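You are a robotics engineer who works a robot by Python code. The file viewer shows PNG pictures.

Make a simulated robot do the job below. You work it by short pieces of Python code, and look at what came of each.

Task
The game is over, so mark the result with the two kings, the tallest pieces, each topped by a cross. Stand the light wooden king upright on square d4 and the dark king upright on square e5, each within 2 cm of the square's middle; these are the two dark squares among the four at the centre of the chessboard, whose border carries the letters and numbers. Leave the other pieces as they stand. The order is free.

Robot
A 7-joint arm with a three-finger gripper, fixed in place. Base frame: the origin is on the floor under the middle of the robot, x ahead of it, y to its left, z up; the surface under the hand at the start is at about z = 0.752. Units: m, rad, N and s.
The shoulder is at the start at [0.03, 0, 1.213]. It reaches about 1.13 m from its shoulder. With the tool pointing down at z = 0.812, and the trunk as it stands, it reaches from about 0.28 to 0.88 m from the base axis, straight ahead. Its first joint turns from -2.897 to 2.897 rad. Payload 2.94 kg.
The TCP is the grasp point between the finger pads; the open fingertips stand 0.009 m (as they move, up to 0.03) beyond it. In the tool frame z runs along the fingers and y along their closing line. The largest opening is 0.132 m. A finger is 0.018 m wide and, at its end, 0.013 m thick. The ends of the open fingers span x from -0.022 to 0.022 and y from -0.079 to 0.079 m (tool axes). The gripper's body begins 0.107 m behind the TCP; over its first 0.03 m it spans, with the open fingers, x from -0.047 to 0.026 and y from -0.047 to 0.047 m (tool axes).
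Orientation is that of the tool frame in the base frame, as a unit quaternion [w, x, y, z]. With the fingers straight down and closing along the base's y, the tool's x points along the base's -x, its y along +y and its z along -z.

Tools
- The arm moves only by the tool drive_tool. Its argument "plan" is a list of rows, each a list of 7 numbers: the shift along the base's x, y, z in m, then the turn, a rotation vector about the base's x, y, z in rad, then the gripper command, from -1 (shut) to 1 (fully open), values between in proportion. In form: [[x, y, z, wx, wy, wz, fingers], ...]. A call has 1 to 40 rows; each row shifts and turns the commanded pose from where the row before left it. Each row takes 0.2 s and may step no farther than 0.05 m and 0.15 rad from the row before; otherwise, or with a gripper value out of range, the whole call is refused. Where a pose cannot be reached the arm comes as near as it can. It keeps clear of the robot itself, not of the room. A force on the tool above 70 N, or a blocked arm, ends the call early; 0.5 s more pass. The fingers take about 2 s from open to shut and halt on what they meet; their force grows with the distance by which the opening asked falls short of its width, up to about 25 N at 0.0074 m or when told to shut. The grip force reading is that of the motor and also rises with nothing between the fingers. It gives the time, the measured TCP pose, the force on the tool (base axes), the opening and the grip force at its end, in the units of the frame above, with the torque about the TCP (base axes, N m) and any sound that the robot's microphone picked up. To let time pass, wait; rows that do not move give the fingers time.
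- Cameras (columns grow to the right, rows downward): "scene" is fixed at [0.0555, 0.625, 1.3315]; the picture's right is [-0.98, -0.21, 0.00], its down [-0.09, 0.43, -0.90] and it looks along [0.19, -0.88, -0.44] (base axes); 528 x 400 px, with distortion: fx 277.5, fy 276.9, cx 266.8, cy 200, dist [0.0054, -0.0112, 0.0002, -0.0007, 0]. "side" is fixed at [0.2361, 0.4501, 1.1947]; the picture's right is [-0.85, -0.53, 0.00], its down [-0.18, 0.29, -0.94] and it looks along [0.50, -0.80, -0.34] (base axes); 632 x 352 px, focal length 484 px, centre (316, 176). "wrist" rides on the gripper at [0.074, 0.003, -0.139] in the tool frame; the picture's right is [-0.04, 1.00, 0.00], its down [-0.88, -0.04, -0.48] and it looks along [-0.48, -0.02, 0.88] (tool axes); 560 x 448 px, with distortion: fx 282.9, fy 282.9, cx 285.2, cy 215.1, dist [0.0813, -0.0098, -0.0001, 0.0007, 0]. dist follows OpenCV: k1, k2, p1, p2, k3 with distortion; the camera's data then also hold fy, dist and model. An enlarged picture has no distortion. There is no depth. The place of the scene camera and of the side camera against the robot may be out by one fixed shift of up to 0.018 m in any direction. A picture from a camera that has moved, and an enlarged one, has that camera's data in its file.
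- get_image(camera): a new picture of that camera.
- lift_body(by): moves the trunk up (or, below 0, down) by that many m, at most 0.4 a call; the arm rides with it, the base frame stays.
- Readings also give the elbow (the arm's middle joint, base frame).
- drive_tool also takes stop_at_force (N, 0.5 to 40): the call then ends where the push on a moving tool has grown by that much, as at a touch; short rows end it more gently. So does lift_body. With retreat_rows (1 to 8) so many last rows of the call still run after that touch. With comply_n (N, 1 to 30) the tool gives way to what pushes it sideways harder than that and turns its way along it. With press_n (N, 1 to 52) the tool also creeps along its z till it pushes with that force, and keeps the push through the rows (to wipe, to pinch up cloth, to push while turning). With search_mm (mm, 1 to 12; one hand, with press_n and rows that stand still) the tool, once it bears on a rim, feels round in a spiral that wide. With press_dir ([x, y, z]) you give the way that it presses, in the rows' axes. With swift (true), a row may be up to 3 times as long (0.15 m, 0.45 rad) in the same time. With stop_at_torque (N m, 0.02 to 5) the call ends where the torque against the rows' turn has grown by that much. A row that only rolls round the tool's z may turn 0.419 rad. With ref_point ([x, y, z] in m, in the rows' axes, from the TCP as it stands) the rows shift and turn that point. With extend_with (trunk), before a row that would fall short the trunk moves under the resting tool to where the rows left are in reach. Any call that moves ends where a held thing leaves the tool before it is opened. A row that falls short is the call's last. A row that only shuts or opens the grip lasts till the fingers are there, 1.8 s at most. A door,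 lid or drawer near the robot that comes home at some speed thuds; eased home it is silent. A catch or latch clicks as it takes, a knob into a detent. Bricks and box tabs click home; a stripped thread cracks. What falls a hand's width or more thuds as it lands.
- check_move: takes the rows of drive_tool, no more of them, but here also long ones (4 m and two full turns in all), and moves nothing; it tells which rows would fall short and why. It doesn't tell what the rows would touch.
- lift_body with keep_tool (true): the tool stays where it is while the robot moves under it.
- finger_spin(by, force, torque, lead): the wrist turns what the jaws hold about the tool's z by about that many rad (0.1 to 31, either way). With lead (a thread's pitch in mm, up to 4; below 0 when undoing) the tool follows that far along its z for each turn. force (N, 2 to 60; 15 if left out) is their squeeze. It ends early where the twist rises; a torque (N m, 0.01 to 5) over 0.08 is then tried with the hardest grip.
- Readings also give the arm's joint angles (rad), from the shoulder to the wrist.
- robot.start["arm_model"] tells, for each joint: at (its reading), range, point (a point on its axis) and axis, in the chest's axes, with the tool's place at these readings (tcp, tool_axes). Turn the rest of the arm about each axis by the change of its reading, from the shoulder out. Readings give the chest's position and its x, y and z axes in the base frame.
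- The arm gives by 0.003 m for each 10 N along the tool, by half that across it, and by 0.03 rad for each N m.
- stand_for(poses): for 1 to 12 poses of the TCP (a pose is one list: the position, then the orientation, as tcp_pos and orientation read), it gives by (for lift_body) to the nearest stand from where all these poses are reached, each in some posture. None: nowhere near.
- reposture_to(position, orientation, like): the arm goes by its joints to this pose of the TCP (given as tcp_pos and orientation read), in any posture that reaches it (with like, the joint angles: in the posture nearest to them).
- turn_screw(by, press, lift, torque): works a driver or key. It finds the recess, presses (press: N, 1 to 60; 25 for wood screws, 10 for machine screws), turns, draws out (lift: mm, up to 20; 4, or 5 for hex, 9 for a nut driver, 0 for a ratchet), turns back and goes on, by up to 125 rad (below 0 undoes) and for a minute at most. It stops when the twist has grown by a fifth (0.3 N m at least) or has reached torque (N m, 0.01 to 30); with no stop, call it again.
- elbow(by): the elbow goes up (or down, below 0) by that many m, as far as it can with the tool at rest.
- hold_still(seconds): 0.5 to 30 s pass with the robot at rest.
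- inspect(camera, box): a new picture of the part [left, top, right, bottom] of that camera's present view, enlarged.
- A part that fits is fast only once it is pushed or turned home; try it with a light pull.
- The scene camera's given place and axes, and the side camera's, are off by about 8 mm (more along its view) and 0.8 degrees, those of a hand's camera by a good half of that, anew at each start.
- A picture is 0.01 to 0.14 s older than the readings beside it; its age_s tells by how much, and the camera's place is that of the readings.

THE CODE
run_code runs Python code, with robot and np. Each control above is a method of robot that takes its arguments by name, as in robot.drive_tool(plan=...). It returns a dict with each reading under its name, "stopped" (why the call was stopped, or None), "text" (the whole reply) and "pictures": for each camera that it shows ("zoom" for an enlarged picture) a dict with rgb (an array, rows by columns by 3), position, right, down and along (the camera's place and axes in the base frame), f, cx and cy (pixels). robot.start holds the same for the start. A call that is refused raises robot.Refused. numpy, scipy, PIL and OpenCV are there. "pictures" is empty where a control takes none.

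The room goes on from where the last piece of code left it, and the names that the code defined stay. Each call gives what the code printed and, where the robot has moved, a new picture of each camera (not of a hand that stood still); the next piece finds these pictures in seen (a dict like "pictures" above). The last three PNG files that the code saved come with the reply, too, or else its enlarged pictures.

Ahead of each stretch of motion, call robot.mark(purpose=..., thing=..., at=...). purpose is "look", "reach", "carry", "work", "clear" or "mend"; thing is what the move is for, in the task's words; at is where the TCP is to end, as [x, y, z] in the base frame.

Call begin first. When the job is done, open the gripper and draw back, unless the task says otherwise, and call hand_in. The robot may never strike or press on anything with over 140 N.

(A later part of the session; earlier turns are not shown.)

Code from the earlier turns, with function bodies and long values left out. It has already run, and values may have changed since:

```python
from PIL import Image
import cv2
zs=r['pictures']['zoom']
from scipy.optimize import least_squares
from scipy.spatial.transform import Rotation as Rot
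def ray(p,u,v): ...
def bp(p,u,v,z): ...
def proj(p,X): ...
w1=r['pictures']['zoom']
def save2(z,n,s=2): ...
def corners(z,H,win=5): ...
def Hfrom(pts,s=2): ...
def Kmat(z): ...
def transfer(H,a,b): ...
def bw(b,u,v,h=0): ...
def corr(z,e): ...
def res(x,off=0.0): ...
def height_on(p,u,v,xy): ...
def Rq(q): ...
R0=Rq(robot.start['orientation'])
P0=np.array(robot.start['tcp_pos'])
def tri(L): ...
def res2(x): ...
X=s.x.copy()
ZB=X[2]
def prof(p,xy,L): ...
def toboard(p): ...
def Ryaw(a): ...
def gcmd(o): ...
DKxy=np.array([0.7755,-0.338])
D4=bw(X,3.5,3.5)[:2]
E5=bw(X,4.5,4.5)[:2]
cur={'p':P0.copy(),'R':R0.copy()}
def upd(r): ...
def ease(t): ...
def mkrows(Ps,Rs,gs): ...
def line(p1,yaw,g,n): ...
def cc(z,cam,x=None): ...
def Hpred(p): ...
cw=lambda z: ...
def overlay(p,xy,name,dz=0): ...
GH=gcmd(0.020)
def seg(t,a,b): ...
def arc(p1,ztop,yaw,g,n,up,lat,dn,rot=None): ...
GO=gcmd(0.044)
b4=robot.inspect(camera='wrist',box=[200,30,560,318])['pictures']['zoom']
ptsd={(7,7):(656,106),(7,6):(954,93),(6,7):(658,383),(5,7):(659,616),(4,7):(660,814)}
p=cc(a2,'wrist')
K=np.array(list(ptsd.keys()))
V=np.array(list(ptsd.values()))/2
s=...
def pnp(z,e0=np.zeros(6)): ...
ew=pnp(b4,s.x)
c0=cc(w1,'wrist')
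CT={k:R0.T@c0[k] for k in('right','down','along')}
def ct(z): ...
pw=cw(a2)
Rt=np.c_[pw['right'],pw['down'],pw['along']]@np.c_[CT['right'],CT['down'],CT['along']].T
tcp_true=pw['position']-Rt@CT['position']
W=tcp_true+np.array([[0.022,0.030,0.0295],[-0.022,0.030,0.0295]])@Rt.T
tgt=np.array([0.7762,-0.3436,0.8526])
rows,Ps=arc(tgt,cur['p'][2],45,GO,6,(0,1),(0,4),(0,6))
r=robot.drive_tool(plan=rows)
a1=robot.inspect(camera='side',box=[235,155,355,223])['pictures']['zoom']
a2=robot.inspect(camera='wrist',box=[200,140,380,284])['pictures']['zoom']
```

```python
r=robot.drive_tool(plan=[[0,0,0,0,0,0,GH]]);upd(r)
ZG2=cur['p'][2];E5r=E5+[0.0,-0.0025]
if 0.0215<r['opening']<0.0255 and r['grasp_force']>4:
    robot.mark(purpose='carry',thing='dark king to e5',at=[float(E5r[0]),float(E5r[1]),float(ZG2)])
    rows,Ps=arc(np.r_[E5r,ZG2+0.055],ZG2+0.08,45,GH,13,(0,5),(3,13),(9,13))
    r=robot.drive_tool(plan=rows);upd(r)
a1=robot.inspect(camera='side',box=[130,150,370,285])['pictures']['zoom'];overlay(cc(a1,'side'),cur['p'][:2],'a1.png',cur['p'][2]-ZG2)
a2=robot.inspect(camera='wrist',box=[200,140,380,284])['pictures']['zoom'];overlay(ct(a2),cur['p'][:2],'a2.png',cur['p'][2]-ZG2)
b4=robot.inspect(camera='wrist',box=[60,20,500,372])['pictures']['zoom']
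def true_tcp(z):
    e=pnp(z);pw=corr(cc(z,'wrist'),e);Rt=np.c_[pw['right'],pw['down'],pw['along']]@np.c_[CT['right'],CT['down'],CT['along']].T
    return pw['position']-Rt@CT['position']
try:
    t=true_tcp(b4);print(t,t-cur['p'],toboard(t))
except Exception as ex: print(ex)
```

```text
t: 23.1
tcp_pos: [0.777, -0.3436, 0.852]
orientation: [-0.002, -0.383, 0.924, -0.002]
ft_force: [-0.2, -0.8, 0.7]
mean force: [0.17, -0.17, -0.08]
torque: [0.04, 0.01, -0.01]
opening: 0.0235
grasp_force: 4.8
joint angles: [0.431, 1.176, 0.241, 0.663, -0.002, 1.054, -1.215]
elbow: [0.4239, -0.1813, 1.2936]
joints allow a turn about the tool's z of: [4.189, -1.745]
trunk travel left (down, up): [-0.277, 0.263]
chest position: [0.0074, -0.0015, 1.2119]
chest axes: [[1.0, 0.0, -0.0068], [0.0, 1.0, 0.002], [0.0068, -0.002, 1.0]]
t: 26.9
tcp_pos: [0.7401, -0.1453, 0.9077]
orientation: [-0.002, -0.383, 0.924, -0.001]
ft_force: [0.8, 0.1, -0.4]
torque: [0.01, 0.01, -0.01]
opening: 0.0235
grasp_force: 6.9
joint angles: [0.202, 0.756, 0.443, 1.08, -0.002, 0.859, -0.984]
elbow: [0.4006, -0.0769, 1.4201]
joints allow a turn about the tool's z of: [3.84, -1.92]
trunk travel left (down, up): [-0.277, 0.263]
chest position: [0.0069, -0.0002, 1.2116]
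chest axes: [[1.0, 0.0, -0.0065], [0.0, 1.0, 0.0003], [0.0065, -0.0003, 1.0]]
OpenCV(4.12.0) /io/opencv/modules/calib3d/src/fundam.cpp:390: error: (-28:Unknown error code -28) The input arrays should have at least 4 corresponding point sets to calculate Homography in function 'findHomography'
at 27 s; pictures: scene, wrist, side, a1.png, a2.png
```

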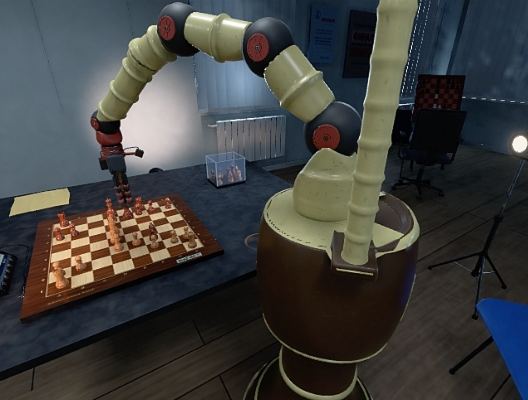

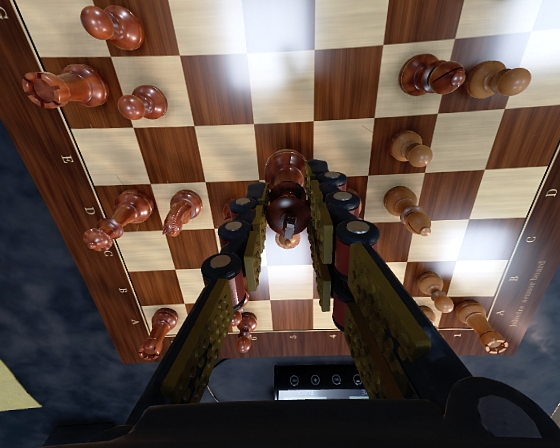

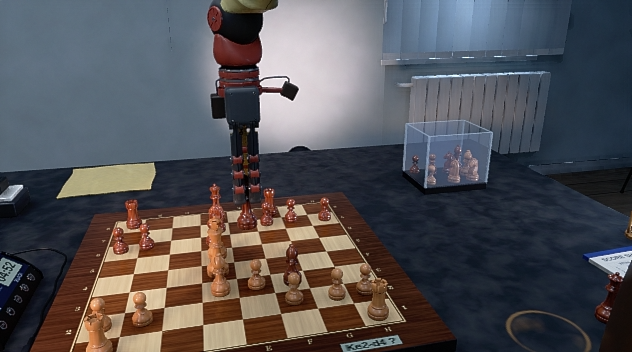

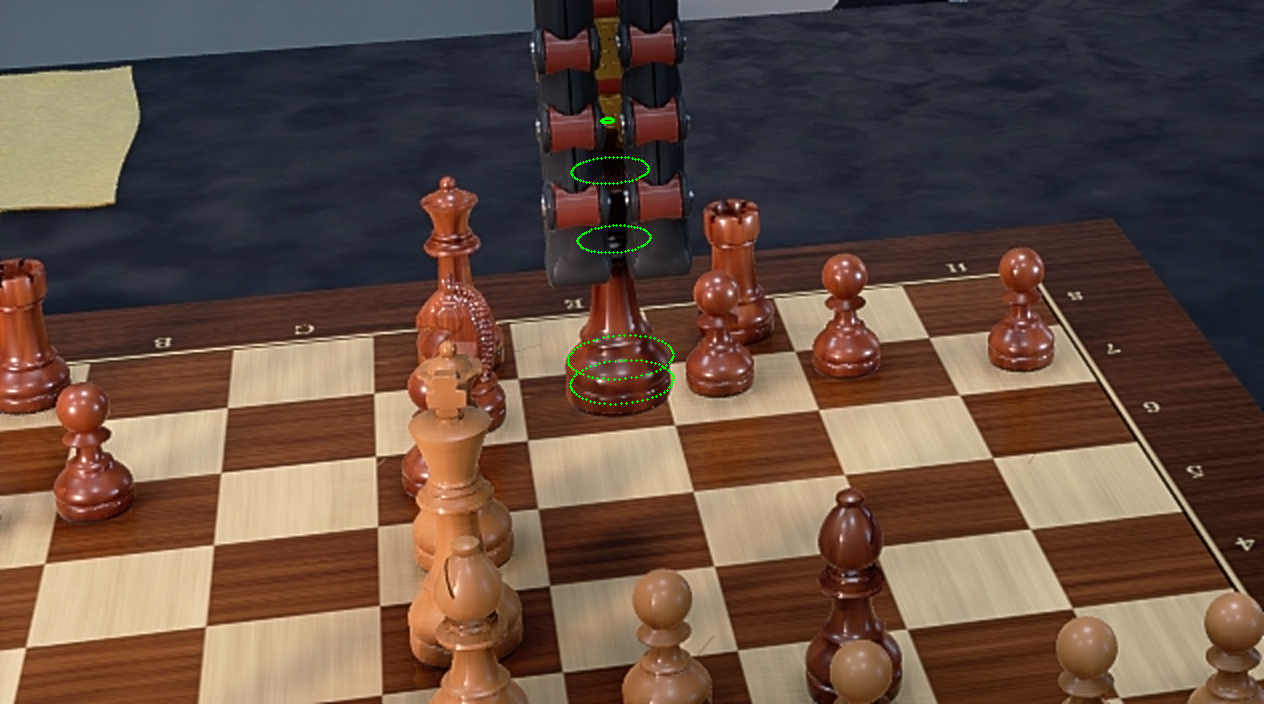

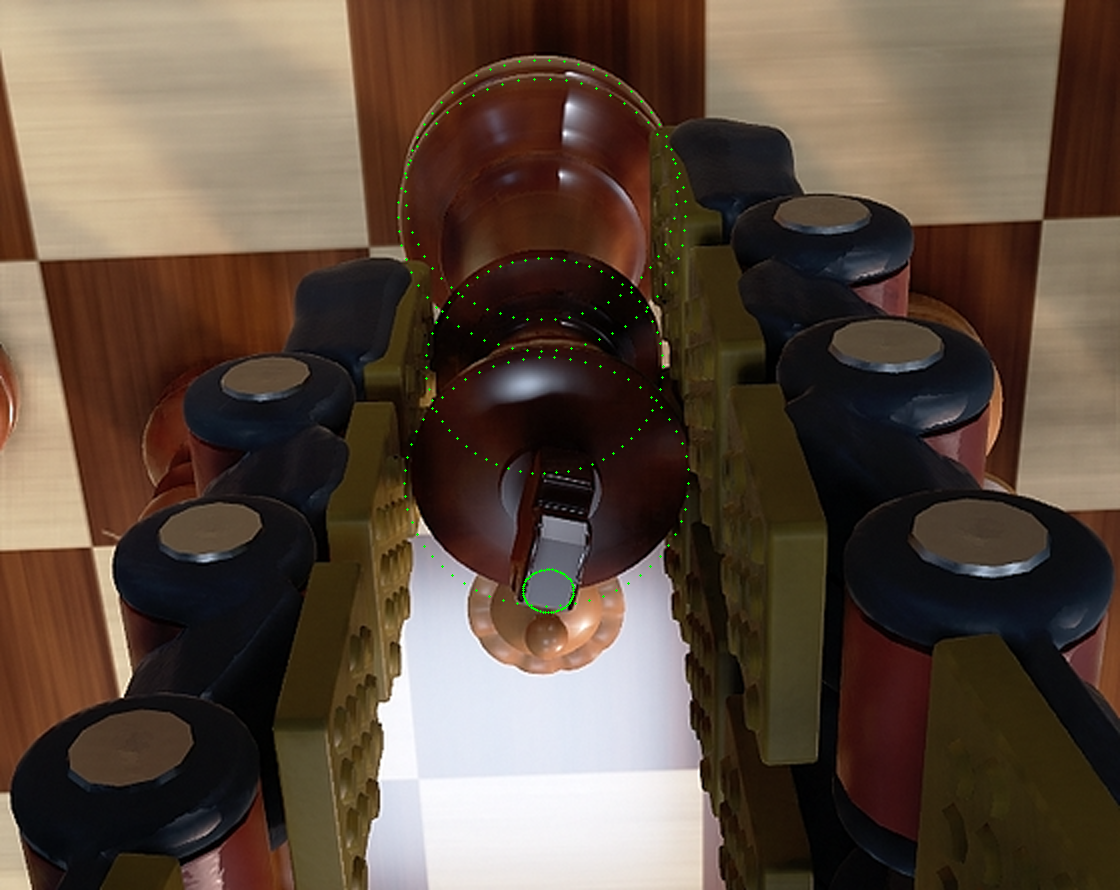

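```python
ptsd={(4,6):(39,260),(4,5):(369,247),(4,3):(1043,220),(3,6):(93,547),(3,3):(1016,511),(2,5):(417,778)}
p=cc(a2,'wrist');K=np.array(list(ptsd.keys()));V=np.array(list(ptsd.values()))/2
s=least_squares(lambda e:np.r_[((proj(corr(p,e),bw(X,K[:,0],K[:,1]))-V)/0.5).ravel(),e[:3]/0.005,e[3:]/0.005],np.zeros(6));print(s.x.round(4),s.cost)
e=pnp(b4,s.x);pw=corr(cc(b4,'wrist'),e);Rt=np.c_[pw['right'],pw['down'],pw['along']]@np.c_[CT['right'],CT['down'],CT['along']].T
t=pw['position']-Rt@CT['position'];print(t,t-cur['p'],toboard(t))
```

```text
[-0.0009  0.0036  0.0011 -0.0008 -0.0025 -0.0006] 8.9452313487037
pnp 11 [-0.0005  0.0036  0.0016 -0.0015 -0.0004 -0.0006] 6.280718004564083
[ 0.73796099 -0.14161635  0.90941151] [-0.00213901  0.00368365  0.00171151] [4.52474364 4.47288654]
at 27 s; pictures: none, as the robot has not moved
```

```python
xy=cur['p'][:2]+[0.001,-0.0007]
robot.mark(purpose='carry',thing='dark king to e5',at=[float(xy[0]),float(xy[1]),float(ZG2)])
r=robot.drive_tool(plan=line(np.r_[xy,ZG2+0.005],45,GH,5));upd(r)
if r['stopped'] is None:
    dz=(ZG2-0.002-cur['p'][2])/4
    r=robot.drive_tool(plan=[[0,0,float(dz),0,0,0,GH]]*4,stop_at_force=2.0);upd(r)
a1=robot.inspect(camera='side',box=[160,185,340,286])['pictures']['zoom'];overlay(cc(a1,'side'),E5,'a1.png')
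a2=robot.inspect(camera='wrist',box=[200,120,380,264])['pictures']['zoom'];overlay(ct(a2),cur['p'][:2],'a2.png')
```

```text
t: 28.3
tcp_pos: [0.7402, -0.1441, 0.8568]
orientation: [0.003, -0.382, 0.924, -0.001]
ft_force: [0.4, -0.6, 0.4]
torque: [0.05, 0.03, 0.03]
opening: 0.0235
grasp_force: 6.8
joint angles: [0.204, 0.826, 0.463, 1.051, 0.002, 0.791, -0.99]
elbow: [0.4126, -0.0785, 1.3862]
joints allow a turn about the tool's z of: [3.84, -1.92]
trunk travel left (down, up): [-0.277, 0.263]
chest position: [0.0069, -0.0002, 1.2116]
chest axes: [[1.0, 0.0, -0.0066], [0.0, 1.0, 0.0003], [0.0066, -0.0003, 1.0]]
t: 29.7
tcp_pos: [0.7423, -0.1449, 0.8523]
orientation: [0.003, -0.382, 0.924, -0.001]
ft_force: [1.0, 0.2, -0.4]
torque: [-0.03, 0.01, 0.01]
opening: 0.0235
grasp_force: 6.8
joint angles: [0.202, 0.834, 0.463, 1.045, 0.002, 0.789, -0.988]
elbow: [0.4138, -0.0789, 1.3826]
joints allow a turn about the tool's z of: [3.84, -1.92]
trunk travel left (down, up): [-0.277, 0.263]
chest position: [0.0069, -0.0001, 1.2116]
chest axes: [[1.0, 0.0, -0.0065], [0.0, 1.0, 0.0003], [0.0065, -0.0003, 1.0]]
stopped in row 4: the force on the tool changed by as much as was asked; the commanded pose now lies on the row's line, as far along as the tool got
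at 30 s; pictures: scene, wrist, side, a1.png, a2.png
```

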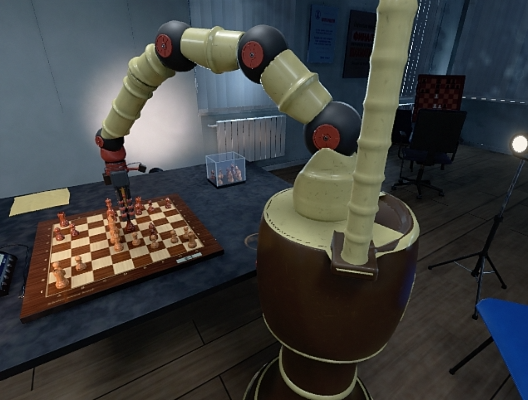

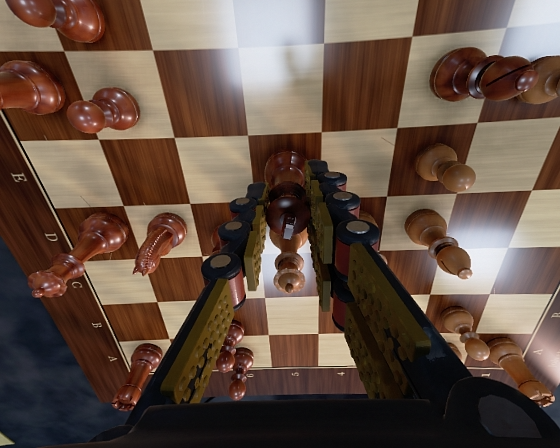

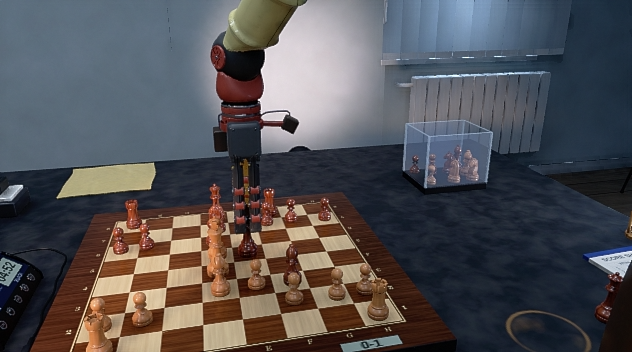

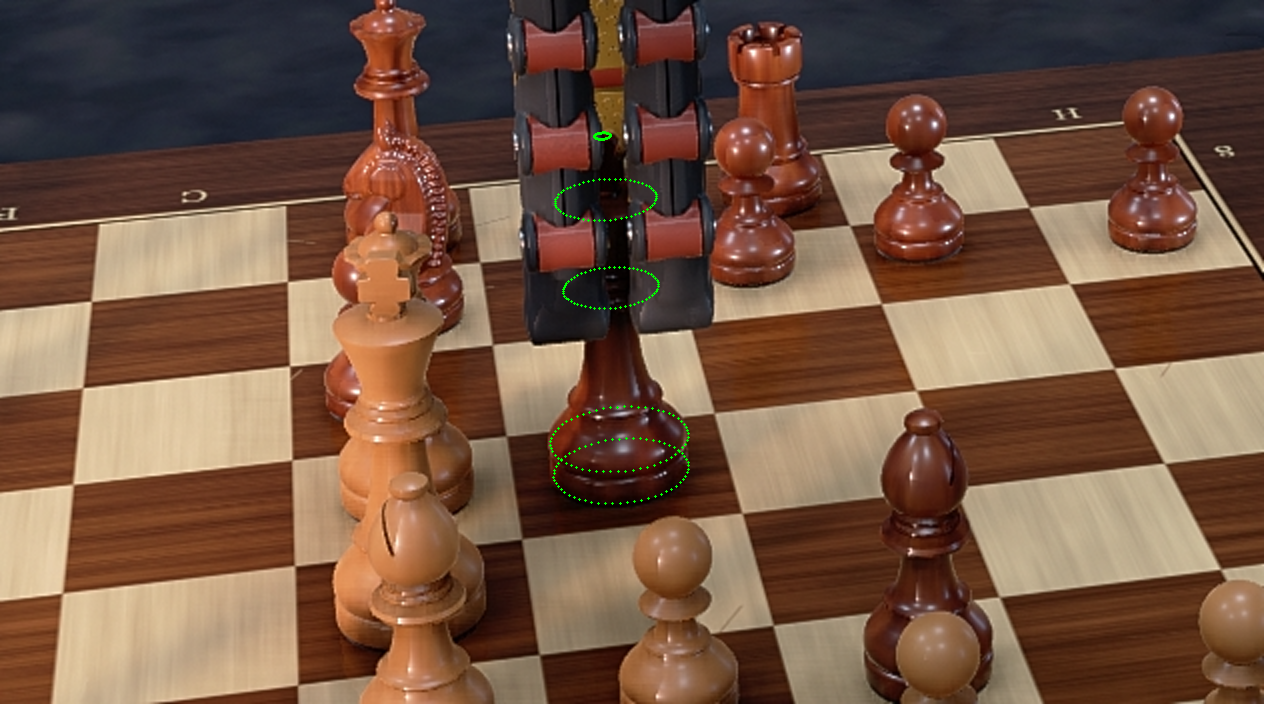

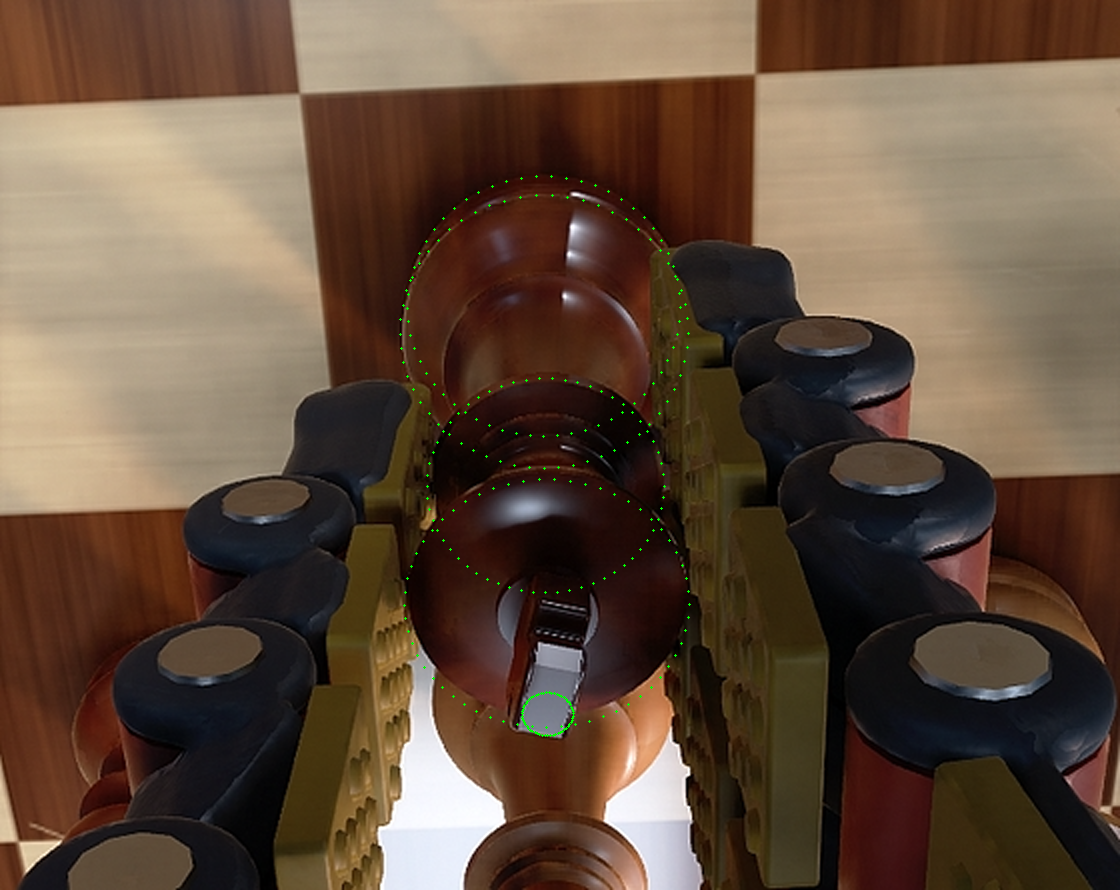

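```python
up=np.r_[cur['p'][:2],1.01]
robot.mark(purpose='clear',thing='dark king',at=up.tolist())
rows=line(up,45,GO,10)
for row in rows[6:]: row[6]=1.0
r=robot.drive_tool(plan=[[0,0,0,0,0,0,GO]]+rows);upd(r)
def overlay2(p,name):
    im=cv2.resize(p['rgb'],None,fx=2,fy=2,interpolation=cv2.INTER_CUBIC).copy();t=np.linspace(0,2*np.pi,50)
    for xy in(D4,E5):
        for h,rr in((0.001,0.017),(0.0763,0.0124),(0.0933,0.002)):
            for u,v in proj(p,np.c_[xy[0]+rr*np.cos(t),xy[1]+rr*np.sin(t),0*t+ZB+h])*2-0.5: cv2.circle(im,(int(round(u)),int(round(v))),1,(0,255,0),-1)
    Image.fromarray(im).save(name)
f1=robot.inspect(camera='scene',box=[85,180,195,265])['pictures']['zoom'];overlay2(cc(f1,'scene'),'f1.png')
f2=robot.inspect(camera='wrist',box=[210,60,390,204])['pictures']['zoom'];save2(f2,'f2.png')
f3=robot.inspect(camera='side',box=[40,150,460,352])['pictures']['zoom']
Image.fromarray(np.vstack([zs['rgb'],f3['rgb']])).resize((948,1056),Image.LANCZOS).save('f3.png')
```

```text
t: 33.0
tcp_pos: [0.7419, -0.1451, 1.0095]
orientation: [0.001, -0.383, 0.924, 0.001]
ft_force: [0.7, -0.1, -0.1]
torque: [-0.03, 0.01, 0.01]
opening: 0.1176
grasp_force: 0.1
joint angles: [0.204, 0.646, 0.387, 1.105, 0.003, 0.998, -0.991]
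elbow: [0.3727, -0.0718, 1.472]
joints allow a turn about the tool's z of: [3.84, -1.92]
trunk travel left (down, up): [-0.277, 0.263]
chest position: [0.0065, -0.0001, 1.2116]
chest axes: [[1.0, 0.0, -0.0062], [0.0, 1.0, 0.0003], [0.0062, -0.0003, 1.0]]
at 33 s; pictures: scene, wrist, side, f1.png, f2.png, f3.png
```

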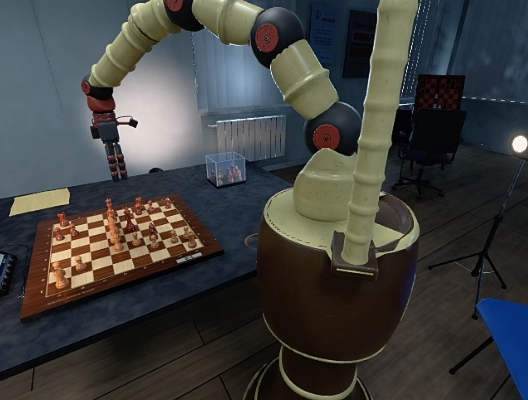

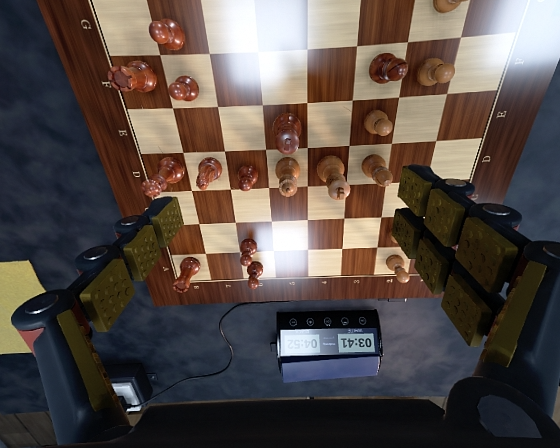

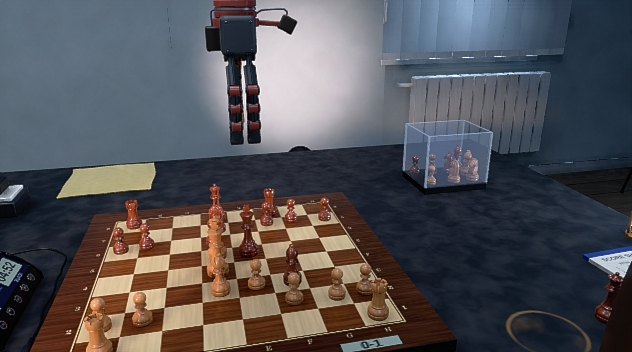

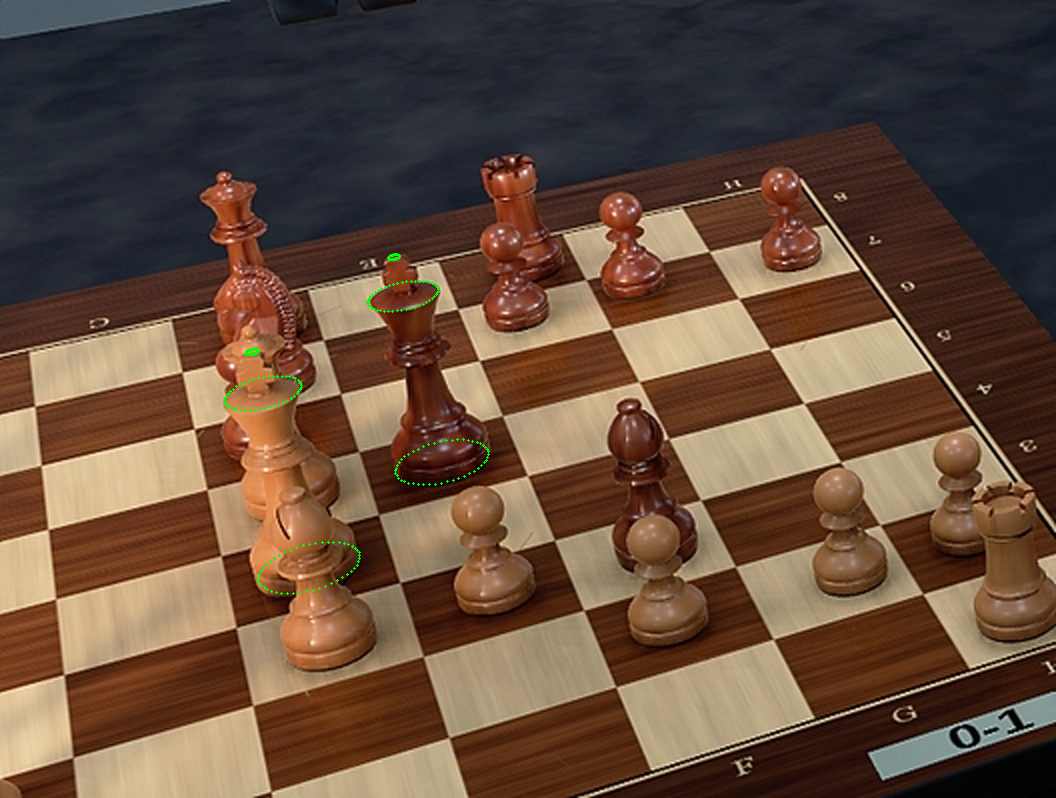

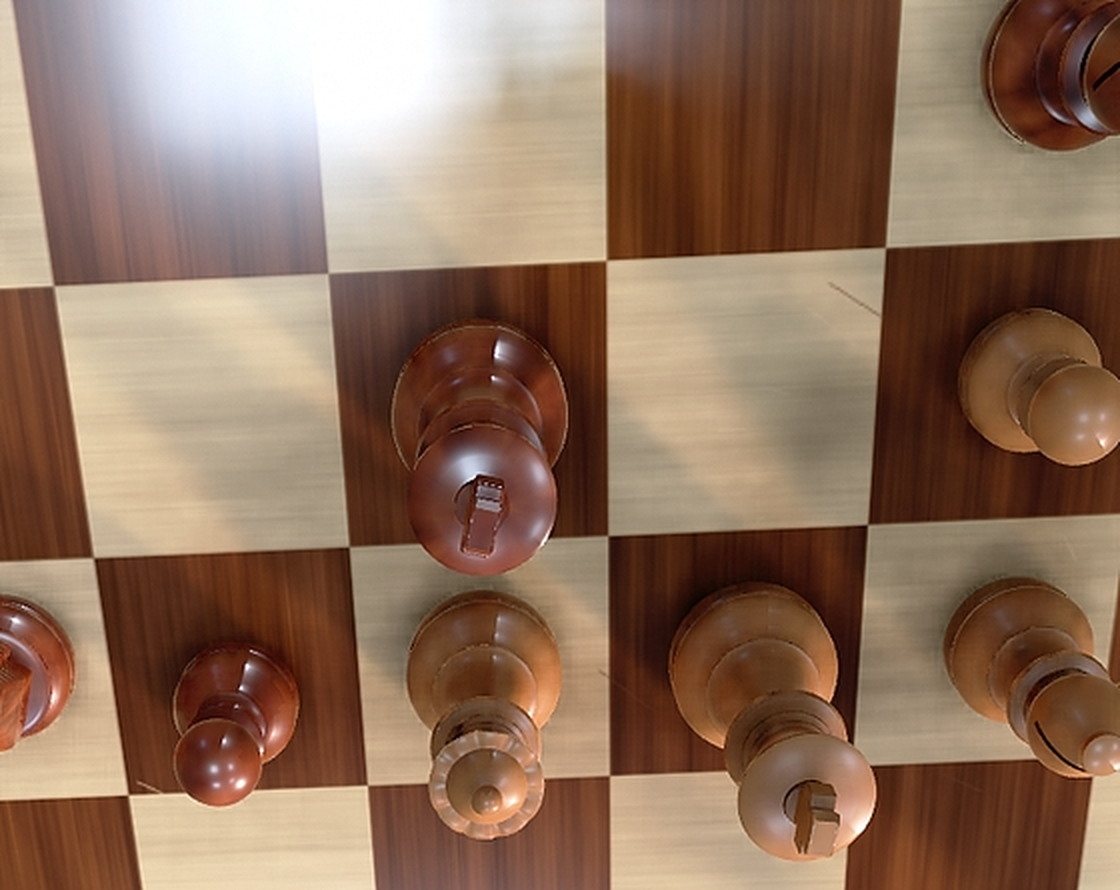

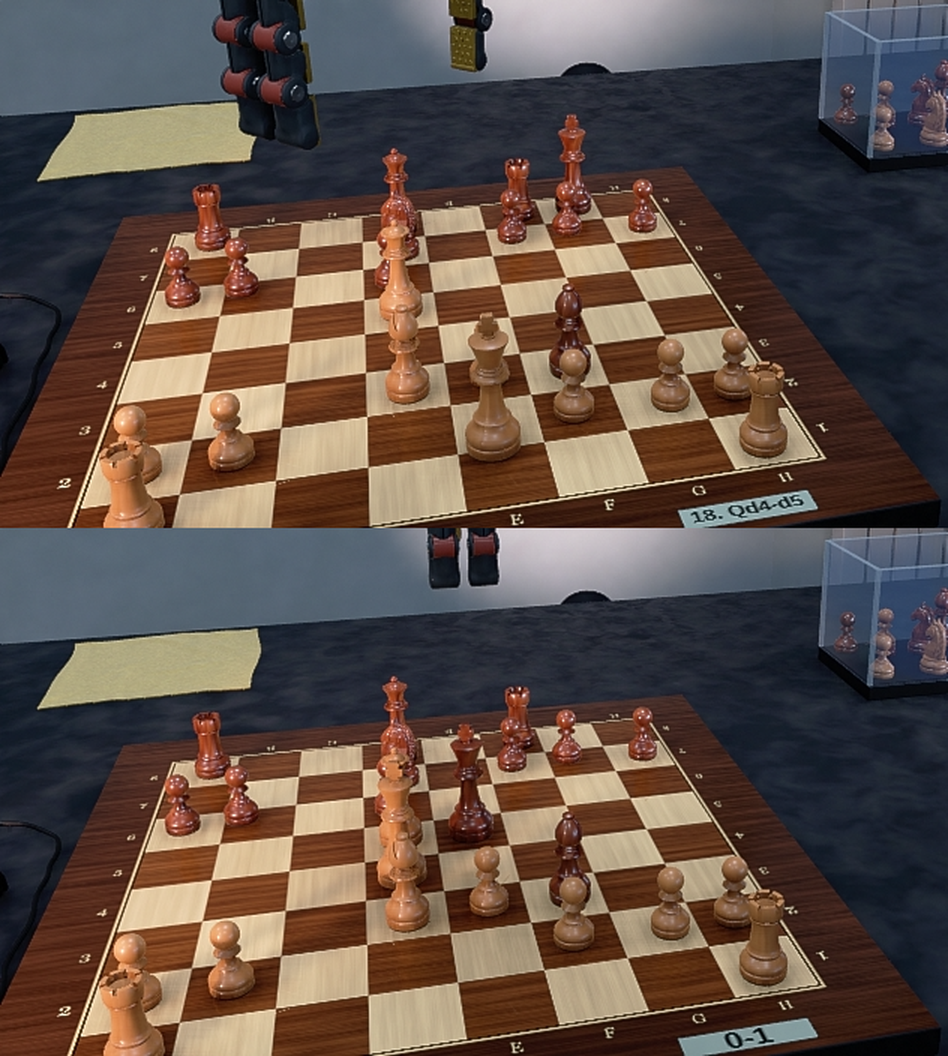

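Request:
hand_in()

```text
Handed in.
```

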